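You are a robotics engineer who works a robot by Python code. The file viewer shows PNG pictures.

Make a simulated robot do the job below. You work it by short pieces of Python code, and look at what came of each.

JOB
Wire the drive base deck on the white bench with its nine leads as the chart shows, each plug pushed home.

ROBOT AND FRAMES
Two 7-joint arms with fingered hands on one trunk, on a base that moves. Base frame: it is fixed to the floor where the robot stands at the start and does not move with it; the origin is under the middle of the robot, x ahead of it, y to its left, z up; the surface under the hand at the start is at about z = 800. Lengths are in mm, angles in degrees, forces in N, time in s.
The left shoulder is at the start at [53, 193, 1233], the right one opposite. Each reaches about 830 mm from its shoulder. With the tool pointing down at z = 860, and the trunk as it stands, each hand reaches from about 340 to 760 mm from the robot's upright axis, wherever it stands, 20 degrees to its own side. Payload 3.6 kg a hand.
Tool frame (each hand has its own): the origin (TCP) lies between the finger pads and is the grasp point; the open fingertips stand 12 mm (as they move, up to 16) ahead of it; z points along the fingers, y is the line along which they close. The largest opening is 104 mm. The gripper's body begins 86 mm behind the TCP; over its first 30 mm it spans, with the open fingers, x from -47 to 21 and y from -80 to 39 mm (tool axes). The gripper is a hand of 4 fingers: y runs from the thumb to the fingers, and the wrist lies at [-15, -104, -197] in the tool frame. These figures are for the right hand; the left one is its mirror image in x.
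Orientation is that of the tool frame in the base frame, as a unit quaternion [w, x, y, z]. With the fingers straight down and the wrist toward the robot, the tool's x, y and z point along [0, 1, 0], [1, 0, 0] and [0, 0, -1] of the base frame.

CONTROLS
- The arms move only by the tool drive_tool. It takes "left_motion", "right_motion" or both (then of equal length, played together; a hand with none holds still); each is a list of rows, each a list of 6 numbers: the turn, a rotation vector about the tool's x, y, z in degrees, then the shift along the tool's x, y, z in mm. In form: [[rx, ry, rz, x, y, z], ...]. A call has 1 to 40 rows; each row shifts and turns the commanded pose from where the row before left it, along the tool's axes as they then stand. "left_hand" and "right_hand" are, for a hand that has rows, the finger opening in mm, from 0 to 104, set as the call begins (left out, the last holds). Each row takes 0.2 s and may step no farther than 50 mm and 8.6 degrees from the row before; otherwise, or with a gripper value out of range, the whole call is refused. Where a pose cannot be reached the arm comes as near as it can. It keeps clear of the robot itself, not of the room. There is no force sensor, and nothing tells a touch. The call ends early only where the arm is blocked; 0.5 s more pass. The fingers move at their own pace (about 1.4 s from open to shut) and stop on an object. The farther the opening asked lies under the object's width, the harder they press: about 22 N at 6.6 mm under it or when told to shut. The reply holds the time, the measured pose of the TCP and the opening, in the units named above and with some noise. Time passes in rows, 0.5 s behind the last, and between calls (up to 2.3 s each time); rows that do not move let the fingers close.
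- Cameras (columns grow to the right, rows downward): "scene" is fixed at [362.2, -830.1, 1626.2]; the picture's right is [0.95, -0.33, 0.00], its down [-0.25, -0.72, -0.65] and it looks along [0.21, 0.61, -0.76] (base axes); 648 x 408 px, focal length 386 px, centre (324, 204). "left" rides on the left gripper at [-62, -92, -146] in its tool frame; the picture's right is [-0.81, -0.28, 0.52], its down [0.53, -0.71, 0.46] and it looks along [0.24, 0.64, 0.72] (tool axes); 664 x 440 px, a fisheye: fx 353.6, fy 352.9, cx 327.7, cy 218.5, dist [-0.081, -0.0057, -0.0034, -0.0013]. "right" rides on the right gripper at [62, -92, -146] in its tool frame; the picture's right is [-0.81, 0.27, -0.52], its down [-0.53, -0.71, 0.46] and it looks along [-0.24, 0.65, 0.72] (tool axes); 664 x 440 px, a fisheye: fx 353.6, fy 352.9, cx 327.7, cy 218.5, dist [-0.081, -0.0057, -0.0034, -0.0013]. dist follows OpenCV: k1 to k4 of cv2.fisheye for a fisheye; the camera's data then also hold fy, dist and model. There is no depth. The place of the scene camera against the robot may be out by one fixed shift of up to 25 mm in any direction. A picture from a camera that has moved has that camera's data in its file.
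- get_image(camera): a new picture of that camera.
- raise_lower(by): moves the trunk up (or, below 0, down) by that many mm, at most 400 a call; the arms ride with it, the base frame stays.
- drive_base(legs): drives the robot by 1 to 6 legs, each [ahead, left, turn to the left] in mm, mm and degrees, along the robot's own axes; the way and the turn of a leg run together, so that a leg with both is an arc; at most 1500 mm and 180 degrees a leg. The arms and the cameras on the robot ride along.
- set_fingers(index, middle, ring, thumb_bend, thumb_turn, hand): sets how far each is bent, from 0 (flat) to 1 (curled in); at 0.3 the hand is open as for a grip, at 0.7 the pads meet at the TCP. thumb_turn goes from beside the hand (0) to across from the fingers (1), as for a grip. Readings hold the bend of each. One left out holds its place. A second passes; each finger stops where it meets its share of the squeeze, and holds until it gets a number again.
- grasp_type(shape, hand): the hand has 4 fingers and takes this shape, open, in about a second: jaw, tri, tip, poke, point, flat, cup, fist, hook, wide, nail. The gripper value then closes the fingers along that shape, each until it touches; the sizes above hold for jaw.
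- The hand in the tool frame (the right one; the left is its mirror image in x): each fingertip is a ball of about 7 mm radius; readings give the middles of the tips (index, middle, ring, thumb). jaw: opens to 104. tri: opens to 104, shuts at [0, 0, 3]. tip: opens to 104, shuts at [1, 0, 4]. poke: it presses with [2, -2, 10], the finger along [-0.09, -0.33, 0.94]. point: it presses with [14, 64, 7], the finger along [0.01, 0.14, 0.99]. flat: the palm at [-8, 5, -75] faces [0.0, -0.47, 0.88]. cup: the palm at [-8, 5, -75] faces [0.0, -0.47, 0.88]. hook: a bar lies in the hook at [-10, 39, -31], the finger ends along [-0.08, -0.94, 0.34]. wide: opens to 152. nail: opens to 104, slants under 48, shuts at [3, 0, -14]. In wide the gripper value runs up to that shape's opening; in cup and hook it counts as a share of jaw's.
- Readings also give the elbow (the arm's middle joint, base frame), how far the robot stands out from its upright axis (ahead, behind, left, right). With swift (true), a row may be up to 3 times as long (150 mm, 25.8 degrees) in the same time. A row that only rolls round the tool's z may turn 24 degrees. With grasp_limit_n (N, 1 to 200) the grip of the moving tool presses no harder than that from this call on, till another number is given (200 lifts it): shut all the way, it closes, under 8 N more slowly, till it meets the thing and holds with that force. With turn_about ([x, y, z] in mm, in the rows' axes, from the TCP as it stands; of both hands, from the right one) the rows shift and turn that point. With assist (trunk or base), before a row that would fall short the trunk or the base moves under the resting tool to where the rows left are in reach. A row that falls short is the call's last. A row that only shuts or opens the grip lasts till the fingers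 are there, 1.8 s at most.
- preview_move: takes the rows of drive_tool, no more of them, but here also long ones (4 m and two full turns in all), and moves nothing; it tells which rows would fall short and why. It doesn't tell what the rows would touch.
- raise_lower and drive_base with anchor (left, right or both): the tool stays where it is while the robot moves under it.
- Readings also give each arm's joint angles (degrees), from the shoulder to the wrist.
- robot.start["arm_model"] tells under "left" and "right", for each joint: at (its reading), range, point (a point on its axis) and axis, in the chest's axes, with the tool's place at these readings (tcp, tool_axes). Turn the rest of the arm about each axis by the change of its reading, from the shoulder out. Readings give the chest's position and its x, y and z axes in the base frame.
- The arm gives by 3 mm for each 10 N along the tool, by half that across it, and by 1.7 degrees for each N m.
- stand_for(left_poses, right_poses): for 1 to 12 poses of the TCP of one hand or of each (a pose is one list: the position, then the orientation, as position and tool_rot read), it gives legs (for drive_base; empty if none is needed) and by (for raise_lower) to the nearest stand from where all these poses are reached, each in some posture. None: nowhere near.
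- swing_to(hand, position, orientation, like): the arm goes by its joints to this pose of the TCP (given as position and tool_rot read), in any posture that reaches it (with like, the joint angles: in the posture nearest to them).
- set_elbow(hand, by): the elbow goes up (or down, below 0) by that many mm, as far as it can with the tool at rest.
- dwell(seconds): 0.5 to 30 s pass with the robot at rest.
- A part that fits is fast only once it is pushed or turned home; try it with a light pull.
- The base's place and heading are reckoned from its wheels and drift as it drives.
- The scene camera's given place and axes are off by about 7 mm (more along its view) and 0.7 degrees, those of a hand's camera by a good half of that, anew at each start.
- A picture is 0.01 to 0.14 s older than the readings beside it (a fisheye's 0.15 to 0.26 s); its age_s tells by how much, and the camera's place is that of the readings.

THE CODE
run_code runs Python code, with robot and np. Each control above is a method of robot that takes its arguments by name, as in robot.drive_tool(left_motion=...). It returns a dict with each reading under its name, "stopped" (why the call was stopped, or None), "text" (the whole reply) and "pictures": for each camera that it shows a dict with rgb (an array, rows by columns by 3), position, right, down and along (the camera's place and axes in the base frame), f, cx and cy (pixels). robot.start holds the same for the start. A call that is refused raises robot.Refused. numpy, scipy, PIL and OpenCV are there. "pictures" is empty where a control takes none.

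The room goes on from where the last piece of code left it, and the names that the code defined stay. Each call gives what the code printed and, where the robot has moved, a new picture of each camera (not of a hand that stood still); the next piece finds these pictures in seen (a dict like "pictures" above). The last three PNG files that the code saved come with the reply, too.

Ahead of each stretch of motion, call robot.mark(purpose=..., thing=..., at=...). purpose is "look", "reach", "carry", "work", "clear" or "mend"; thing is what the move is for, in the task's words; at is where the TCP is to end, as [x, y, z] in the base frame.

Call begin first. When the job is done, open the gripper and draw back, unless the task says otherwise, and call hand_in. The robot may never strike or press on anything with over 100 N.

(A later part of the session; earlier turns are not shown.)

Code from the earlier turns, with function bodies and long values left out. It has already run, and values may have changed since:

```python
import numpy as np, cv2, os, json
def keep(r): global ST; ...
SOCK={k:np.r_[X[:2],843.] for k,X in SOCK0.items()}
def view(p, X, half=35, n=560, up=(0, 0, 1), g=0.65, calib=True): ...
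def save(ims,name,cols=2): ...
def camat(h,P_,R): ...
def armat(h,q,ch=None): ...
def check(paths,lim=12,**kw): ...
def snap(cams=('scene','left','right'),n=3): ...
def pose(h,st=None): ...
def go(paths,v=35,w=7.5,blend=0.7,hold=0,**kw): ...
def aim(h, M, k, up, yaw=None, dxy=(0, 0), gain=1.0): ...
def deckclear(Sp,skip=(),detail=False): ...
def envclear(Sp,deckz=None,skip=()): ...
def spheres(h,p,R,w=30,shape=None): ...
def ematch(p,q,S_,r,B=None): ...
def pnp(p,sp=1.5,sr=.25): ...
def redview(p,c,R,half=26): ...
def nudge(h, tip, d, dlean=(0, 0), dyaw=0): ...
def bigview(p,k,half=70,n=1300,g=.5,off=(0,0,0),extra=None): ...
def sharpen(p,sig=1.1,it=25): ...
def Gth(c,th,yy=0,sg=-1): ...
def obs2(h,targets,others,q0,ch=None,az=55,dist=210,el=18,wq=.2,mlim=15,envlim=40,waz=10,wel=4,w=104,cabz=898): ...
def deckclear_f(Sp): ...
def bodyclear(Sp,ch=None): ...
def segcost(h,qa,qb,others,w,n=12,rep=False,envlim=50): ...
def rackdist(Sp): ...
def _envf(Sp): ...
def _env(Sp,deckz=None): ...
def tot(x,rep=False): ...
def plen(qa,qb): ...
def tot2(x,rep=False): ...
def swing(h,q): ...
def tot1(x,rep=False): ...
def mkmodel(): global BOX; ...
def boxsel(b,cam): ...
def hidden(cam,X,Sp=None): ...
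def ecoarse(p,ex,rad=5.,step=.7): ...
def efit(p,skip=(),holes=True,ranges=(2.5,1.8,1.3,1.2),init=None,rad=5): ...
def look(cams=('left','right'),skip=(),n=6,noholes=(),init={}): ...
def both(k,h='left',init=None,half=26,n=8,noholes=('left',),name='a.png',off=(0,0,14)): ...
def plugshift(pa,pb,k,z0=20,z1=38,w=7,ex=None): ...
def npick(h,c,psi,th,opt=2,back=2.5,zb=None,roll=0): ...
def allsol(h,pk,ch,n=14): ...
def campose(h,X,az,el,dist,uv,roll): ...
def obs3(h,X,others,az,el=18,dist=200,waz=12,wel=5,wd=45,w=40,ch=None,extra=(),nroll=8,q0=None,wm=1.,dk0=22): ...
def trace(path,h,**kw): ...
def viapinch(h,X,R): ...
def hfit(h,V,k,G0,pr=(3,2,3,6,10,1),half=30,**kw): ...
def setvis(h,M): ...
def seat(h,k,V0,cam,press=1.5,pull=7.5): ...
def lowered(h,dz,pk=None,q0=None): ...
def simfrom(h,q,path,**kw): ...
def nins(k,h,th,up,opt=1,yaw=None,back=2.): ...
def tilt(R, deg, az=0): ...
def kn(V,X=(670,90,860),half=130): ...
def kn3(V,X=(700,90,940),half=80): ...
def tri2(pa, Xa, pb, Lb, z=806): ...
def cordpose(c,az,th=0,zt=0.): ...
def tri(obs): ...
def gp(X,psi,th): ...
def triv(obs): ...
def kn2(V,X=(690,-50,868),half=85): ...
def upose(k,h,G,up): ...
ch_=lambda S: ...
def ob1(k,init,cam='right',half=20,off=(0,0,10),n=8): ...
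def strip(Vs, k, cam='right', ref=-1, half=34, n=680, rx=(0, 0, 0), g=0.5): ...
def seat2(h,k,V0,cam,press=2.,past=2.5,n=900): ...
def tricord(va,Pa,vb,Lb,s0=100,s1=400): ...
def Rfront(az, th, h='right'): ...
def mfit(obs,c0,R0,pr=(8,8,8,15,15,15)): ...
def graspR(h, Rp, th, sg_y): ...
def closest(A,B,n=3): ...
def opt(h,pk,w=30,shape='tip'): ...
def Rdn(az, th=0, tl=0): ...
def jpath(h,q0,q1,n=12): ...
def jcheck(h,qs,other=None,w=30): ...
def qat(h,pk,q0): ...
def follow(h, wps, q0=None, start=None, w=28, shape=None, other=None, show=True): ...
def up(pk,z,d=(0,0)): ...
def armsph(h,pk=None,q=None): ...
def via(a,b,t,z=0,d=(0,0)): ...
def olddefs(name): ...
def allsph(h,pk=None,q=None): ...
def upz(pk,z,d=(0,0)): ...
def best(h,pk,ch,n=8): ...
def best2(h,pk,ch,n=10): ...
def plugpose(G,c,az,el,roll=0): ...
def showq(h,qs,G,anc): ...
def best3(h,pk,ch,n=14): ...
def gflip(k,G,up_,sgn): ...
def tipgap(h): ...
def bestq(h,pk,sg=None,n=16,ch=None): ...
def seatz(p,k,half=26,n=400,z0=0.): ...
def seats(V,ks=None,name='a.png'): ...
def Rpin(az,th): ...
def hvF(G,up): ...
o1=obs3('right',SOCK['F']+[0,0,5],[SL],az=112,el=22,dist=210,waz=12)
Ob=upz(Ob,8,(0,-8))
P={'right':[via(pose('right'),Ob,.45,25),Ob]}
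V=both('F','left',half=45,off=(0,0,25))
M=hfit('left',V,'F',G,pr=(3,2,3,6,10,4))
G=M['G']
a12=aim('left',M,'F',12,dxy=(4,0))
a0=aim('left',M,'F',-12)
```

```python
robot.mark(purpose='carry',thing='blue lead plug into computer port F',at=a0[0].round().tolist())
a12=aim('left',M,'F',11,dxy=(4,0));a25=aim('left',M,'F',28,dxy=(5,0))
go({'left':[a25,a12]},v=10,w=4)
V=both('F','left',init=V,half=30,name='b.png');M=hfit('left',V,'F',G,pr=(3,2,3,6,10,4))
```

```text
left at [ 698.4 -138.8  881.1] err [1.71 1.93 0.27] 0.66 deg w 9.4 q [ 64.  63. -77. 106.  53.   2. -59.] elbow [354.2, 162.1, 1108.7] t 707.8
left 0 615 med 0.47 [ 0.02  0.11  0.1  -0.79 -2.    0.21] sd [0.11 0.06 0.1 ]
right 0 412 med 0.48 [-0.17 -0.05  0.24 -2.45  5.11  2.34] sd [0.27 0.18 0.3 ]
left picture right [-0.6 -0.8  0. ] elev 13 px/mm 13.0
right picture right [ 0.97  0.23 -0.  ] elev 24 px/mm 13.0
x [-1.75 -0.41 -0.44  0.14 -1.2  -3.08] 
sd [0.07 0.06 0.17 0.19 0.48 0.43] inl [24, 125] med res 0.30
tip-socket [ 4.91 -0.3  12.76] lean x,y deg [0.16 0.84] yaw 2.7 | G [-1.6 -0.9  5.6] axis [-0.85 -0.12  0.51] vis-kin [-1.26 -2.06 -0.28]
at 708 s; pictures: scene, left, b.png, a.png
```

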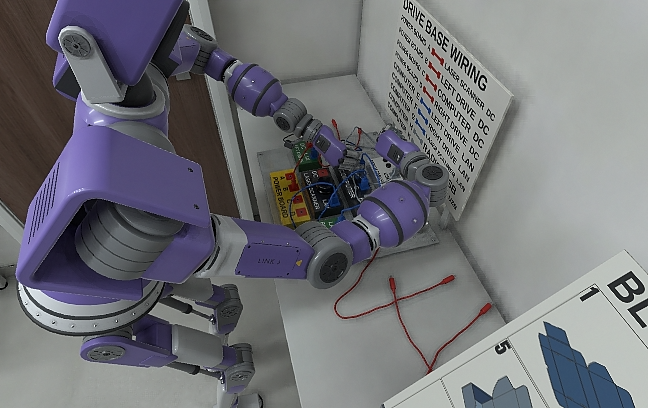

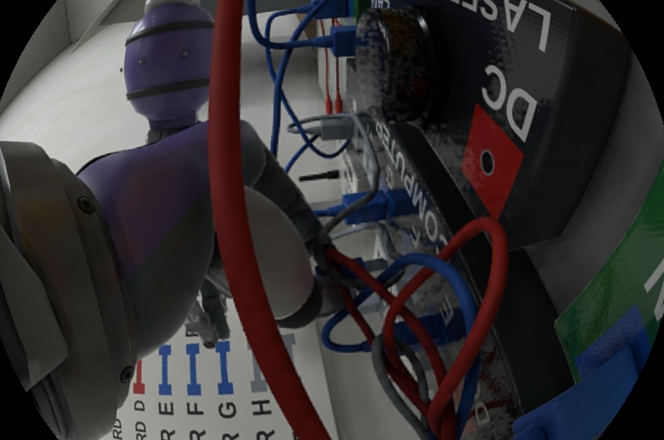

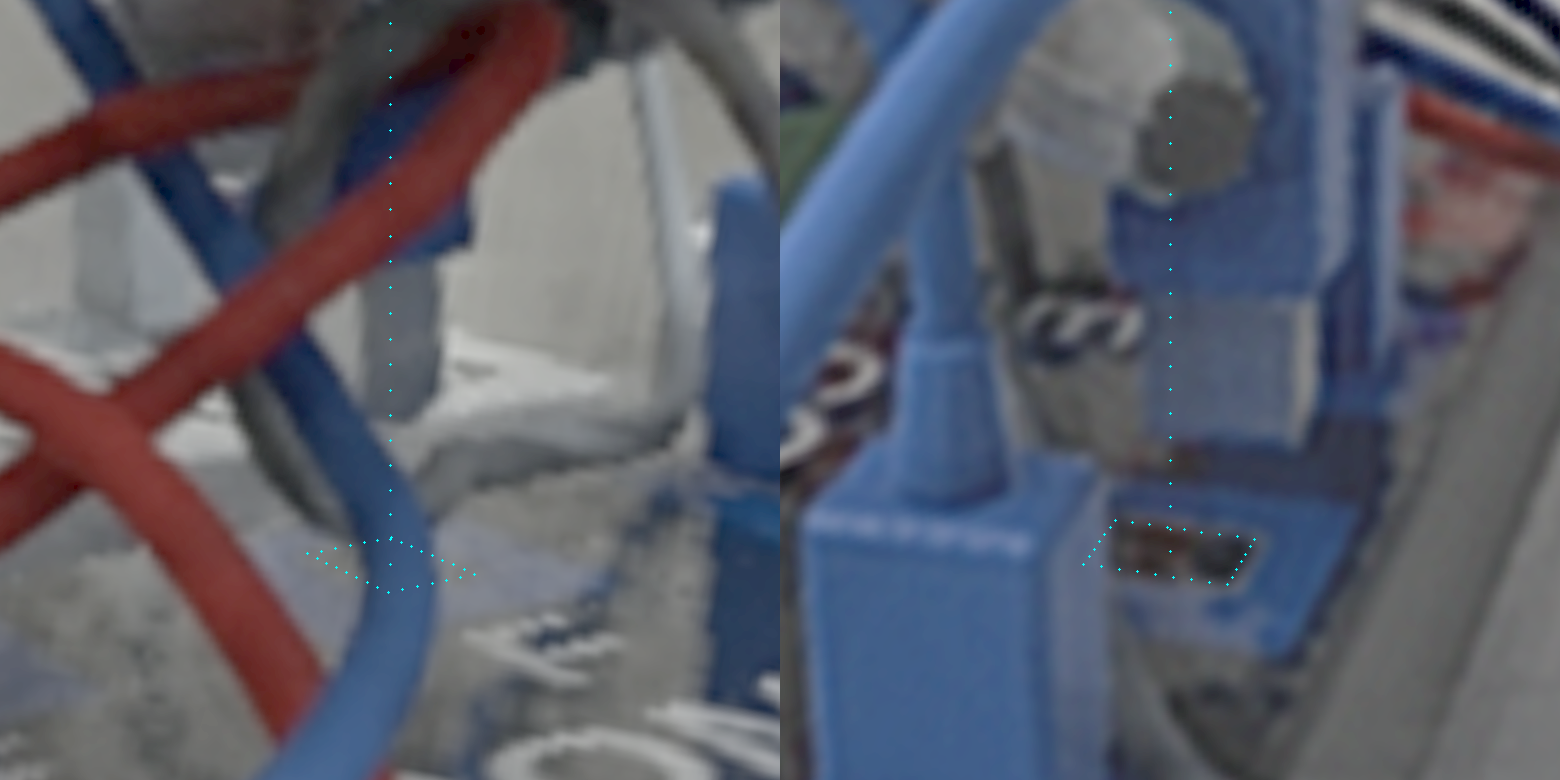

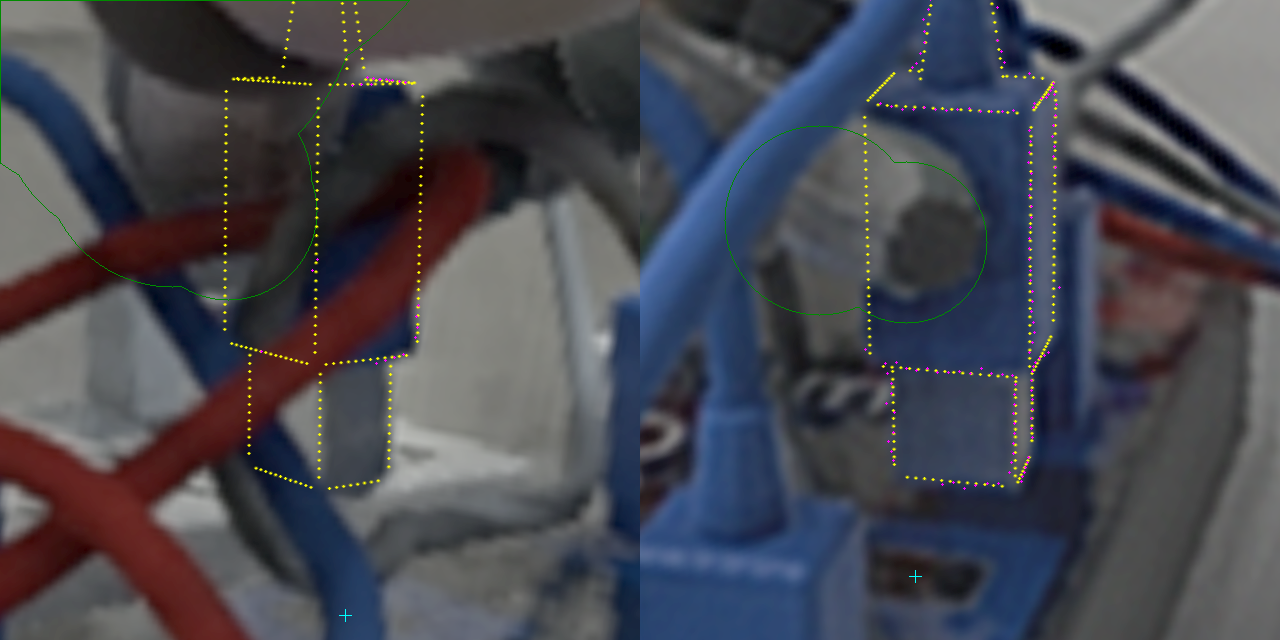

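```python
G=M['G'];a4=aim('left',M,'F',3.5,dxy=(3.5,0));a3=aim('left',M,'F',2.5)
go({'left':[a4,a3]},v=5,w=3)
V=both('F','left',init=V,half=22,name='b.png',off=(0,0,10));M=hfit('left',V,'F',G,pr=(3,2,3,6,10,4))
```

```text
left at [ 694.4 -139.8  869.3] err [ 2.09  0.15 -1.28] 0.33 deg w 9.4 q [ 74.  63. -91. 104.  50.  10. -53.] elbow [366.6, 160.9, 1124.4] t 709.6
left 0 613 med 0.50 [-0.08  0.11  0.09 -1.15 -0.59  0.61] sd [0.08 0.07 0.09]
right 0 380 med 0.46 [-0.23 -0.05  0.26 -2.38  5.16  2.45] sd [0.27 0.18 0.29]
left picture right [-0.62 -0.78  0.  ] elev 11 px/mm 17.7
right picture right [ 0.97  0.23 -0.  ] elev 25 px/mm 17.7
x [-0.21 -0.15 -1.4  -0.62  0.06 -1.24] 
sd [0.08 0.07 0.21 0.19 0.38 0.48] inl [18, 120] med res 0.31
tip-socket [ 0.15 -1.54  2.14] lean x,y deg [ 0.33 -0.37] yaw 1.5 | G [-1.44  0.5   5.78] axis [-0.84 -0.12  0.52] vis-kin [-2.14 -0.13  0.72]
at 710 s; pictures: scene, left, b.png, a.png
```

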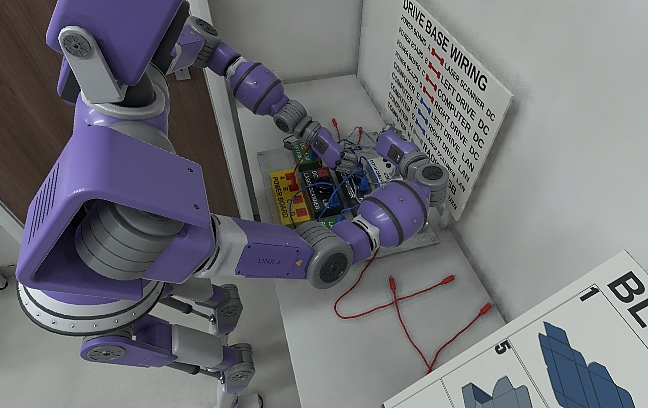

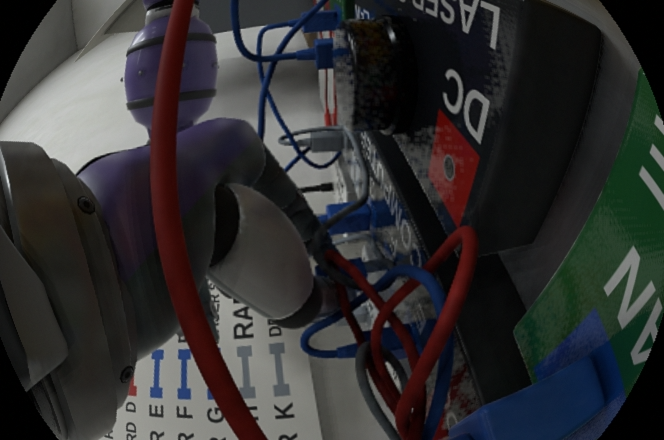

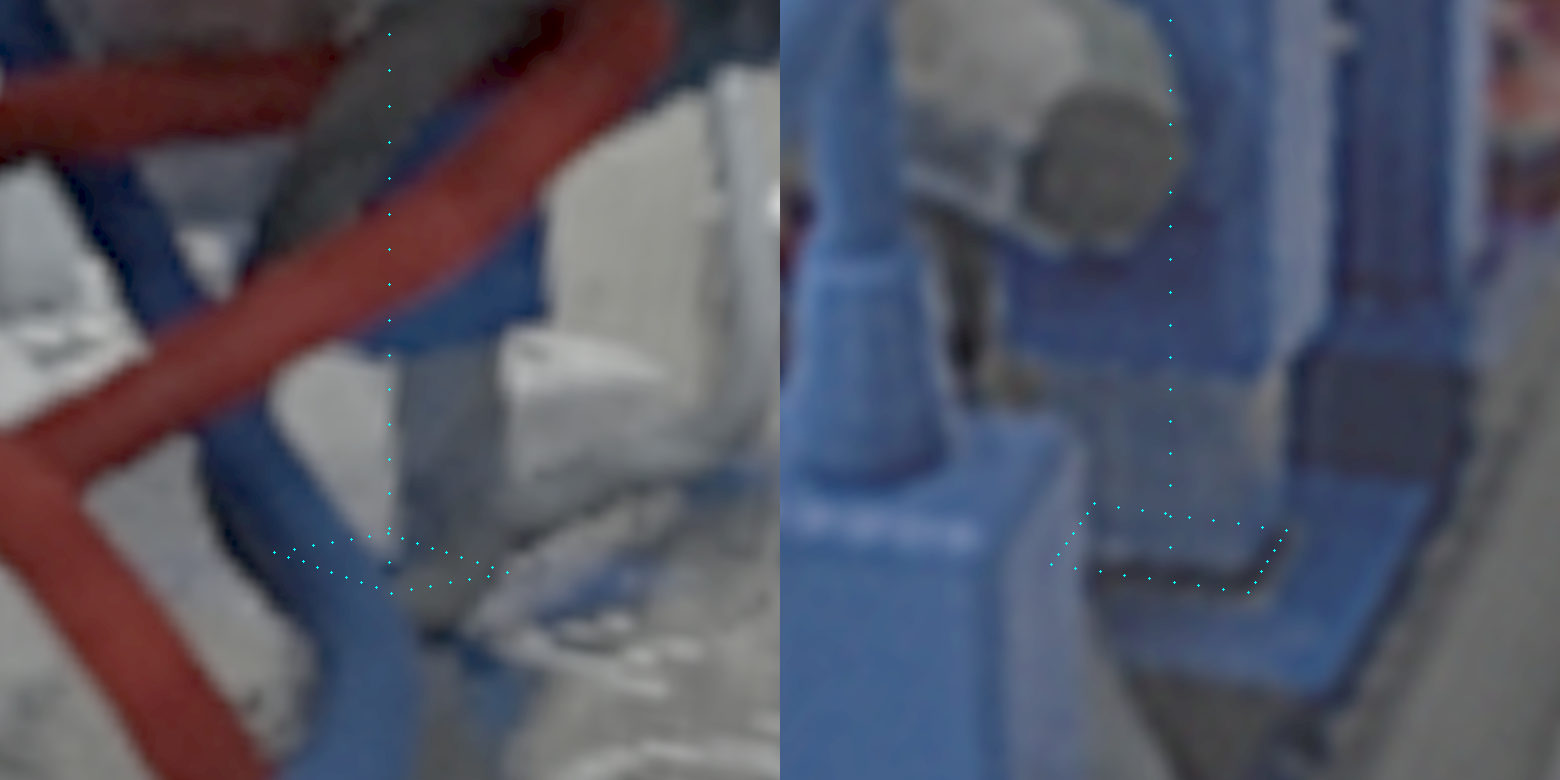

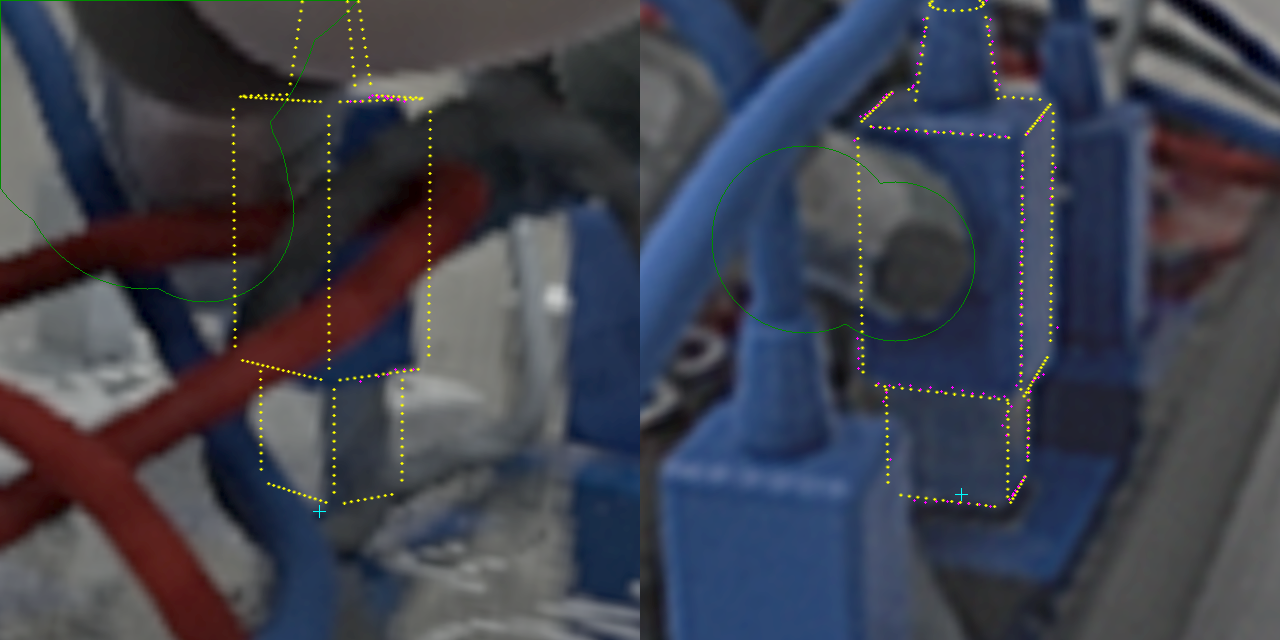

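```python
robot.mark(purpose='work',thing='push blue plug home in computer port F',at=a0[0].round().tolist())
V0=V;P_,R_=pose('left');go({'left':[(P_+[0.2,-0.1,-7],R_)]},v=2.5)
Va=snap(('right',),8);save(strip([V0,Va],'F','right',ref=0,n=900),'a.png',2);print(ST['left_fingertips'])
```

```text
left at [ 693.2 -139.   863.8] err [0.69 1.05 0.22] 0.26 deg w 9.3 q [ 73.  62. -90. 103.  50.  10. -53.] elbow [365.9, 161.8, 1116.9] t 710.9
0 0 1.0 | 2 23 0.95 | [[-1.4, 10.7, 4.2], [8.9, -2.3, -59.4], [25.2, -3.6, -65.6], [0.4, -10.5, 2.7]]
at 711 s; pictures: scene, left, a.png
```

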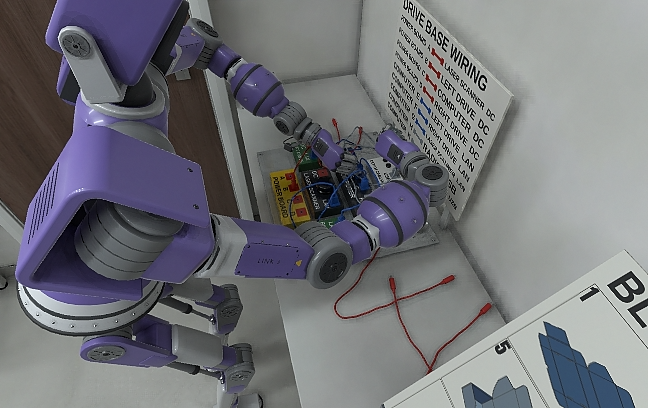

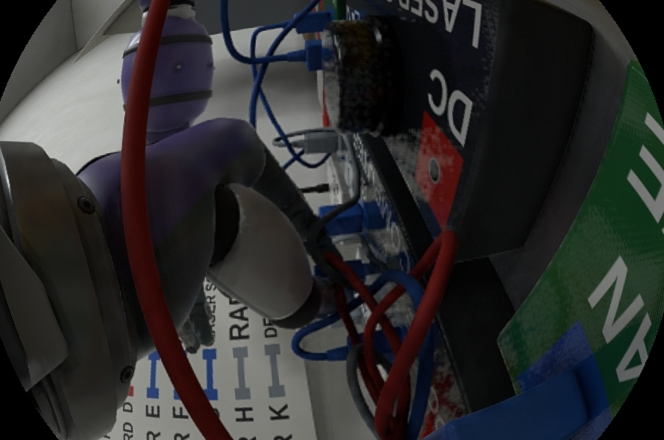

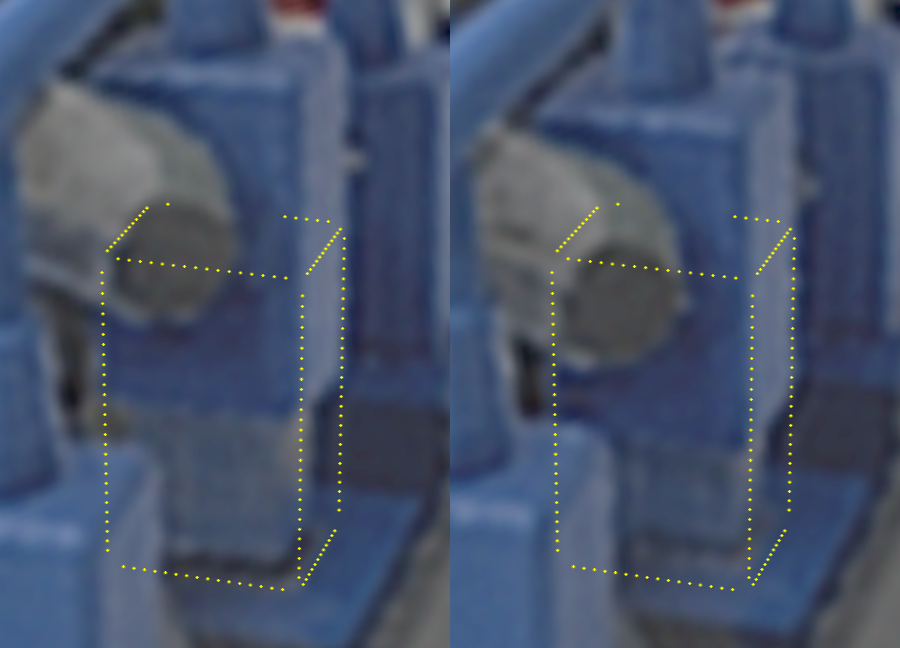

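```python
G=M['G'];print(V0['right']['st']['right_position'],ST['right_position'],V0['right']['st']['chest'] if 'chest' in ST else [k for k in ST])
V=both('F','left',init=V,half=22,name='b.png',off=(0,0,10));M=hfit('left',V,'F',G,pr=(3,2,3,6,10,4))
```

```text
[779.6, -164.1, 970.4] [779.4, -164.1, 970.5] ['stopped', 'text', 't', 'left_position', 'left_tool_rot', 'left_gripper_width', 'left_shape', 'left_bend', 'left_fingertips', 'left_joint angles', 'left_elbow', 'right_position', 'right_tool_rot', 'right_gripper_width', 'right_shape', 'right_bend', 'right_fingertips', 'right_joint angles', 'right_elbow', "left joints allow a turn about the tool's z of", 'trunk travel left (down, up)', 'robot x, y, heading', 'stands out', 'chest position', 'chest axes']
left 0 570 med 0.44 [-0.06  0.21 -0.13 -0.6  -1.32  0.84] sd [0.08 0.06 0.08]
right 0 373 med 0.46 [-0.08 -0.04  0.23 -2.38  4.89  2.24] sd [0.27 0.19 0.3 ]
left picture right [-0.62 -0.78  0.  ] elev 9 px/mm 17.7
right picture right [ 0.97  0.23 -0.  ] elev 25 px/mm 17.7
x [-0.59 -0.11  2.94 -1.52  3.52  1.34] 
sd [0.08 0.07 0.16 0.24 0.61 0.47] inl [29, 106] med res 0.34
tip-socket [ 0.4  -1.13 -2.13] lean x,y deg [ 1.8  -4.03] yaw -0.1 | G [-0.71 -2.34  5.17] axis [-0.83 -0.06  0.55] vis-kin [-1.54 -1.87  1.29]
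at 711 s; pictures: b.png, a.png
```

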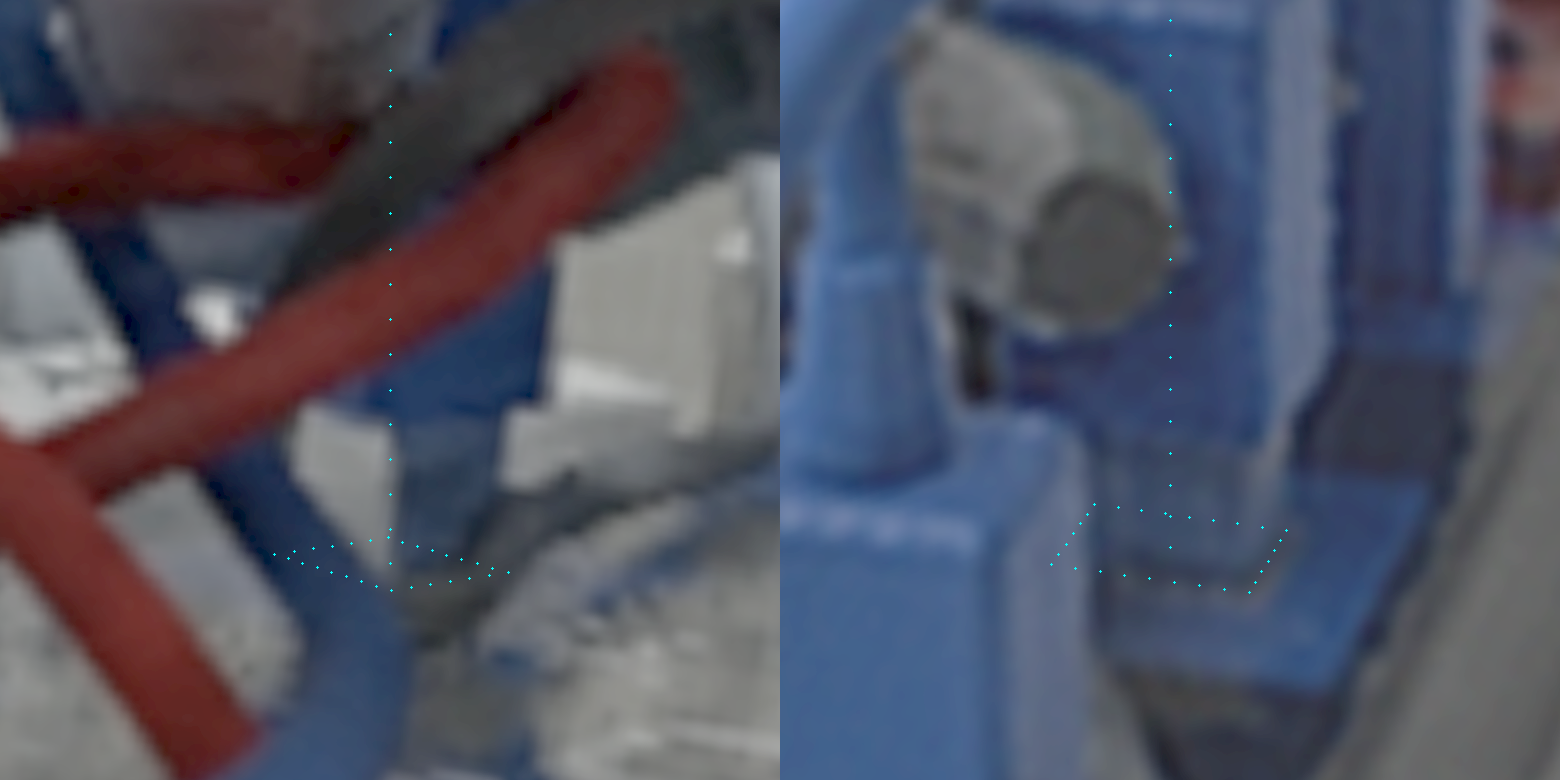

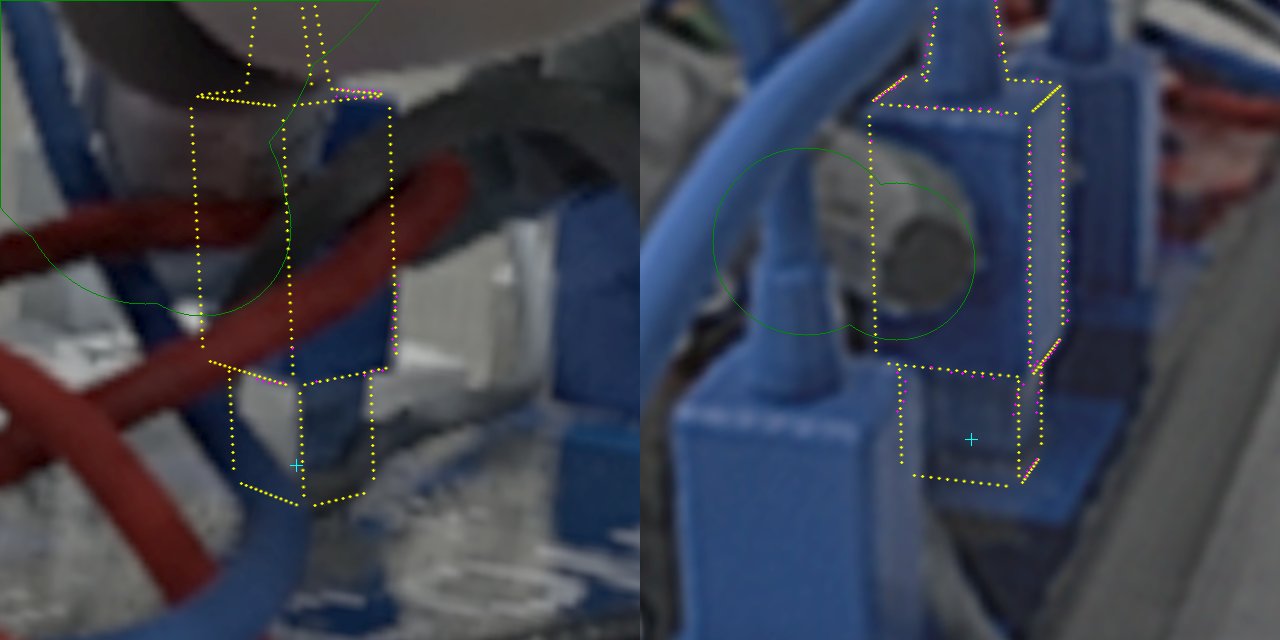

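```python
V0=V;P_,R_=pose('left');go({'left':[(P_+[0,0,-12],R_)]},v=3)
print(ST['left_fingertips']);V=both('F','left',init=V,half=22,name='b.png',off=(0,0,10));M=hfit('left',V,'F',G,pr=(3,2,3,6,10,4))
```

```text
left at [ 692.  -140.1  857.4] err [-0.51 -0.05  5.82] 0.81 deg w 9.3 q [ 71.  62. -90. 101.  49.  12. -54.] elbow [365.2, 157.3, 1114.7] t 712.3
[[-1.4, 10.7, 4.2], [8.9, -2.3, -59.4], [25.2, -3.6, -65.6], [2.8, -10.9, 1.4]]
left 0 515 med 0.34 [ 0.08  0.21 -0.1  -0.6  -1.35  1.46] sd [0.08 0.05 0.07]
right 0 368 med 0.45 [-0.22 -0.11  0.18 -2.    5.14  2.16] sd [0.28 0.19 0.29]
left picture right [-0.62 -0.79  0.  ] elev 7 px/mm 17.7
right picture right [ 0.97  0.23 -0.  ] elev 25 px/mm 17.7
x [-2.32 -0.99  2.12 -2.89  1.37  1.11] 
sd [0.08 0.07 0.16 0.28 0.62 0.46] inl [30, 95] med res 0.37
tip-socket [ 1.33 -1.66 -6.89] lean x,y deg [ 3.66 -2.19] yaw 0.1 | G [ 1.17 -1.39  5.11] axis [-0.82 -0.1   0.57] vis-kin [-1.05 -1.24  1.17]
at 712 s; pictures: scene, left, b.png, a.png
```

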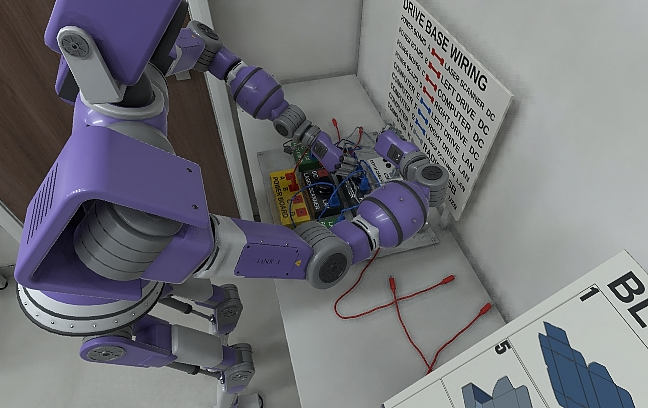

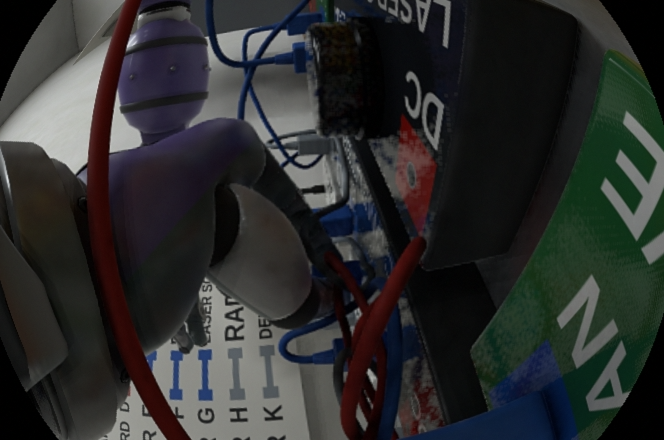

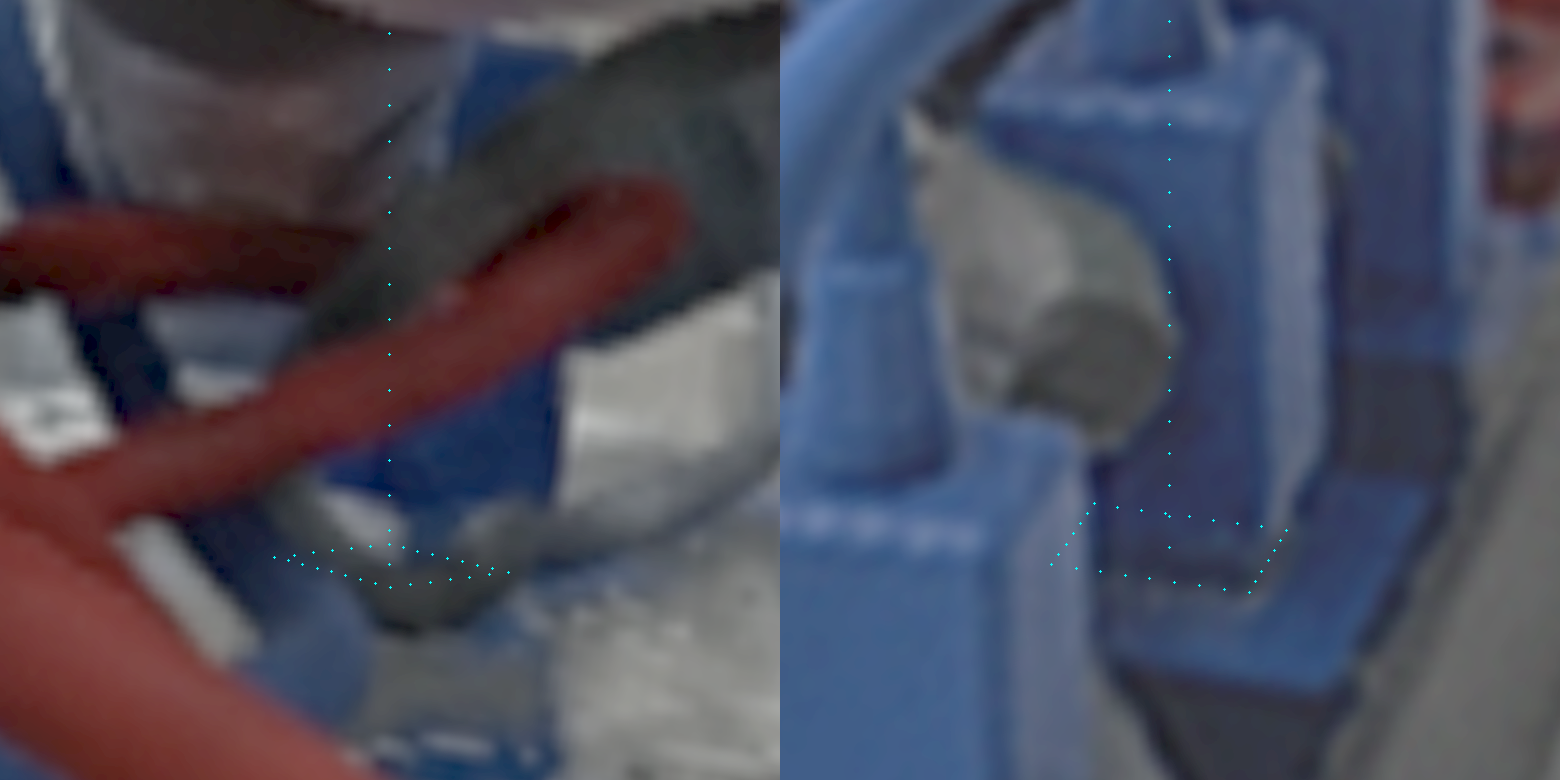

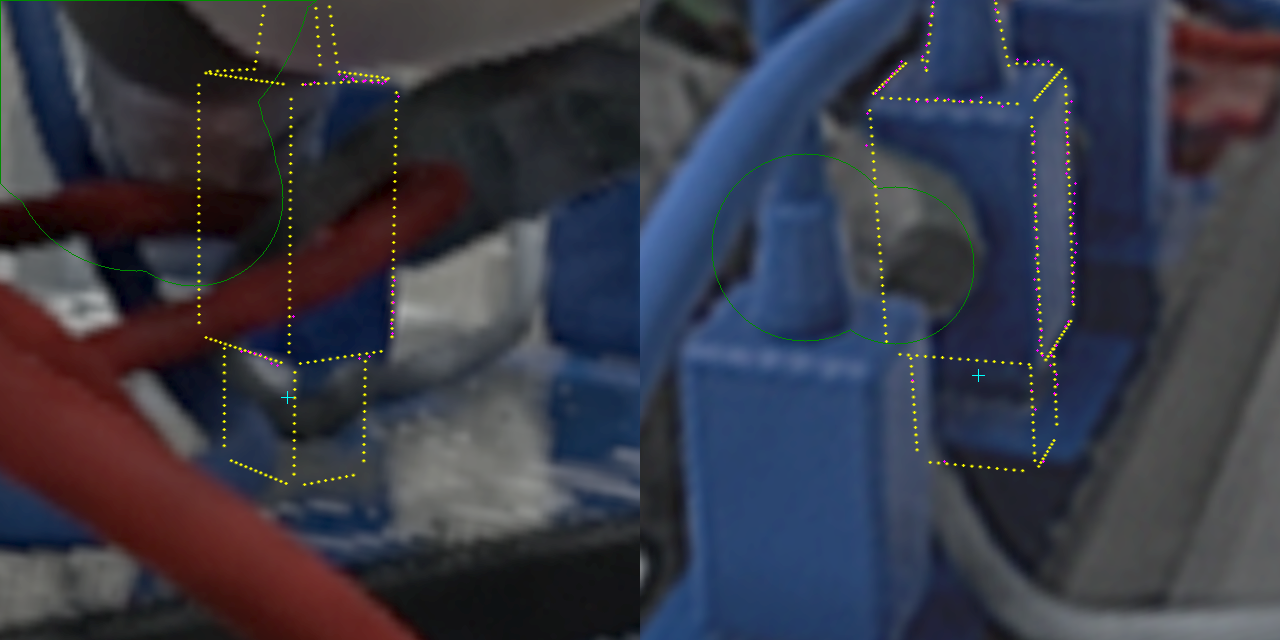

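```python
robot.mark(purpose='mend',thing='sweep grey cord from under blue plug at port F',at=[680,-150,870])
P_,R_=pose('left');Pz=P_+[0,0,19.5]
go({'left':[(Pz,R_)]},v=5)
Vh=both('F','left',init=V,half=22,name='b.png',off=(0,0,10));M=hfit('left',Vh,'F',G,pr=(3,2,3,6,10,4))
```

```text
left at [ 692.8 -140.8  869.8] err [ 0.29 -0.75 -1.28] 0.33 deg w 9.3 q [ 73.  63. -90. 104.  49.  10. -52.] elbow [364.1, 161.3, 1121.5] t 714.0
left 0 608 med 0.49 [-0.12  0.05  0.11 -0.67 -0.73  0.09] sd [0.08 0.07 0.09]
right 0 380 med 0.50 [-0.17 -0.02  0.23 -2.    4.77  2.18] sd [0.27 0.19 0.3 ]
left picture right [-0.62 -0.78  0.  ] elev 11 px/mm 17.7
right picture right [ 0.97  0.24 -0.  ] elev 25 px/mm 17.7
x [-0.58 -0.22  0.24 -0.29 -1.51  0.74] 
sd [0.07 0.07 0.19 0.17 0.35 0.46] inl [23, 133] med res 0.28
tip-socket [ 0.37 -0.63  3.06] lean x,y deg [0.73 1.1 ] yaw 0.7 | G [-0.83  0.32  5.62] axis [-0.84 -0.15  0.52] vis-kin [-0.72  0.92  0.55]
at 714 s; pictures: scene, left, b.png, a.png
```

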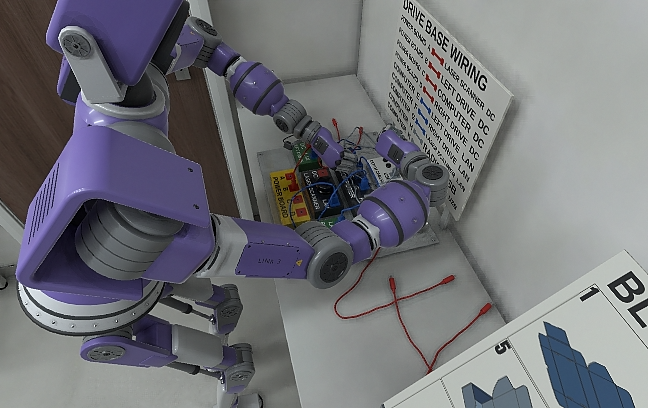

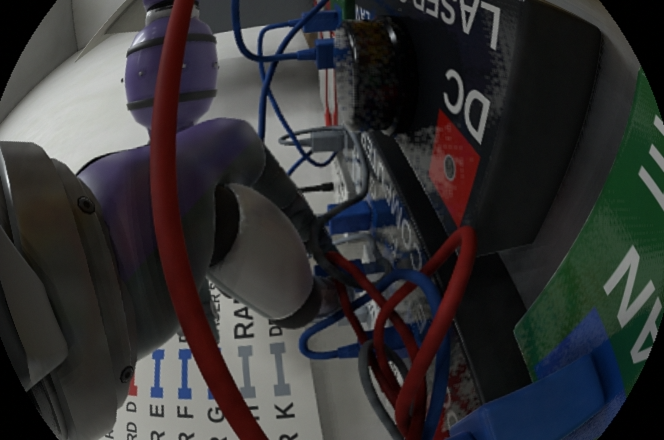

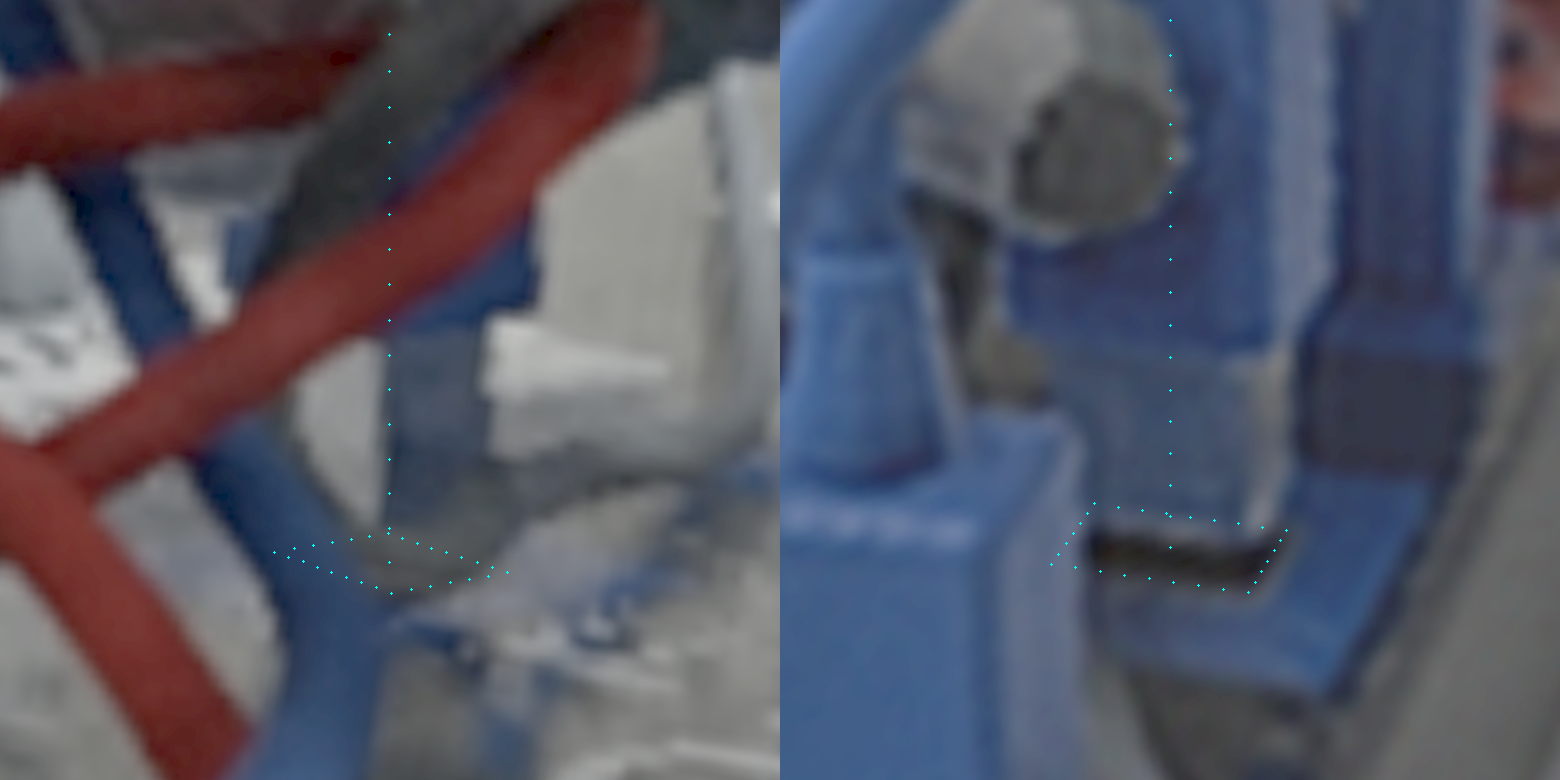

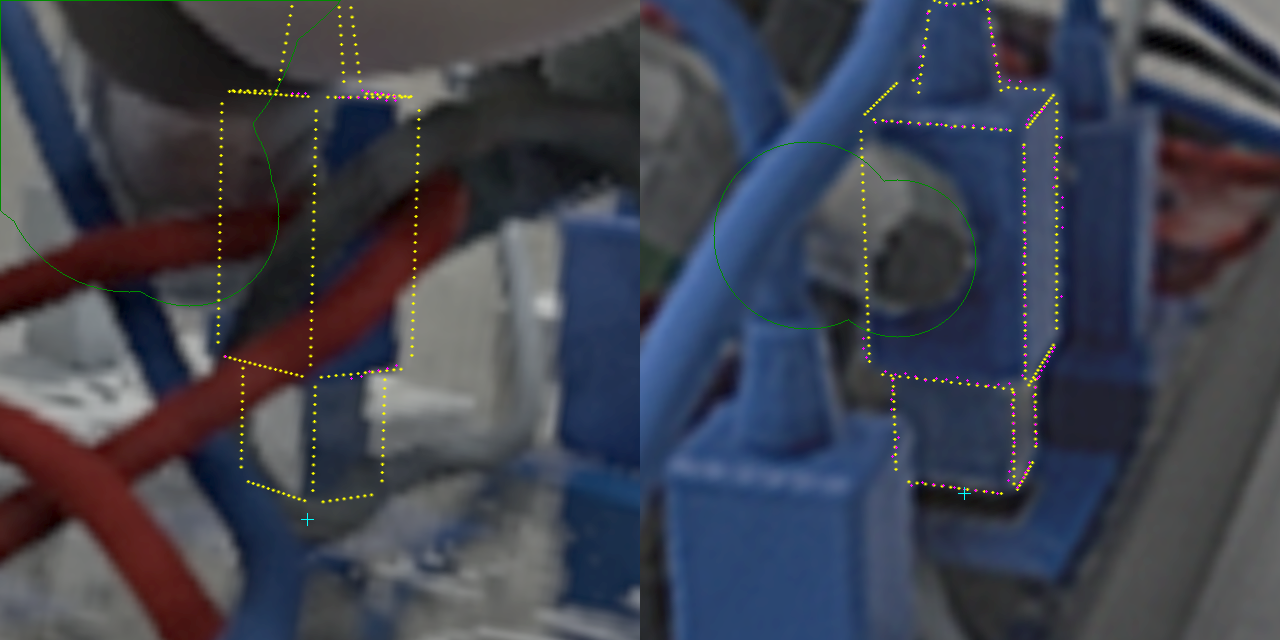

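```python
P_,R_=pose('left');Pc=P_+[0,0,-1.2]
sw=[(Pc,R_),(Pc+[-19,-9,0.3],R_)]
S_=spheres('left',*sw[1],8);print(envclear(S_))
go({'left':sw},v=6,blend=0.2)
Vs=snap(('left','right'),4)
go({'left':[(Pc+[0,0,1],R_)]},v=8)
V=both('F','left',init=Vh,half=26,name='b.png',off=(0,0,10));M=hfit('left',V,'F',G,pr=(3,2,3,6,10,4))
save([view(Vs[c],SOCK['F']+[-8,-5,10],35,600,g=.5) for c in Vs],'c.png')
```

```text
{'left': 377, 'door': 308, 'back': 204, 'chart': 163, 'poster': 550, 'bench': 57, 'deck': 12}
left at [ 673.8 -147.9  870.5] err [0.29 1.15 0.32] 0.37 deg w 9.3 q [ 63.  64. -80. 108.  52.   6. -59.] elbow [343.9, 166.2, 1110.7] t 715.4
left at [ 691.7 -137.9  869.7] err [-0.81  2.15 -1.18] 0.26 deg w 9.3 q [ 73.  63. -90. 104.  48.  10. -52.] elbow [362.8, 161.6, 1123.8] t 719.7
left 0 627 med 0.49 [-0.09  0.14  0.11 -0.48 -2.02  0.94] sd [0.08 0.06 0.07]
right 0 392 med 0.48 [-0.14 -0.03  0.22 -2.12  4.67  2.21] sd [0.26 0.18 0.3 ]
left picture right [-0.62 -0.78  0.  ] elev 11 px/mm 15.0
right picture right [ 0.97  0.23 -0.  ] elev 25 px/mm 15.0
x [-1.72 -0.27  2.51 -6.33 -0.65  5.01] 
sd [0.06 0.06 0.17 0.2  0.47 0.53] inl [32, 121] med res 0.41
tip-socket [2.16 1.34 4.56] lean x,y deg [6.68 0.07] yaw -3.5 | G [ 0.3  -1.79  4.77] axis [-0.78 -0.14  0.61] vis-kin [-0.49 -1.84  0.86]
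at 720 s; pictures: scene, b.png, a.png, c.png
```

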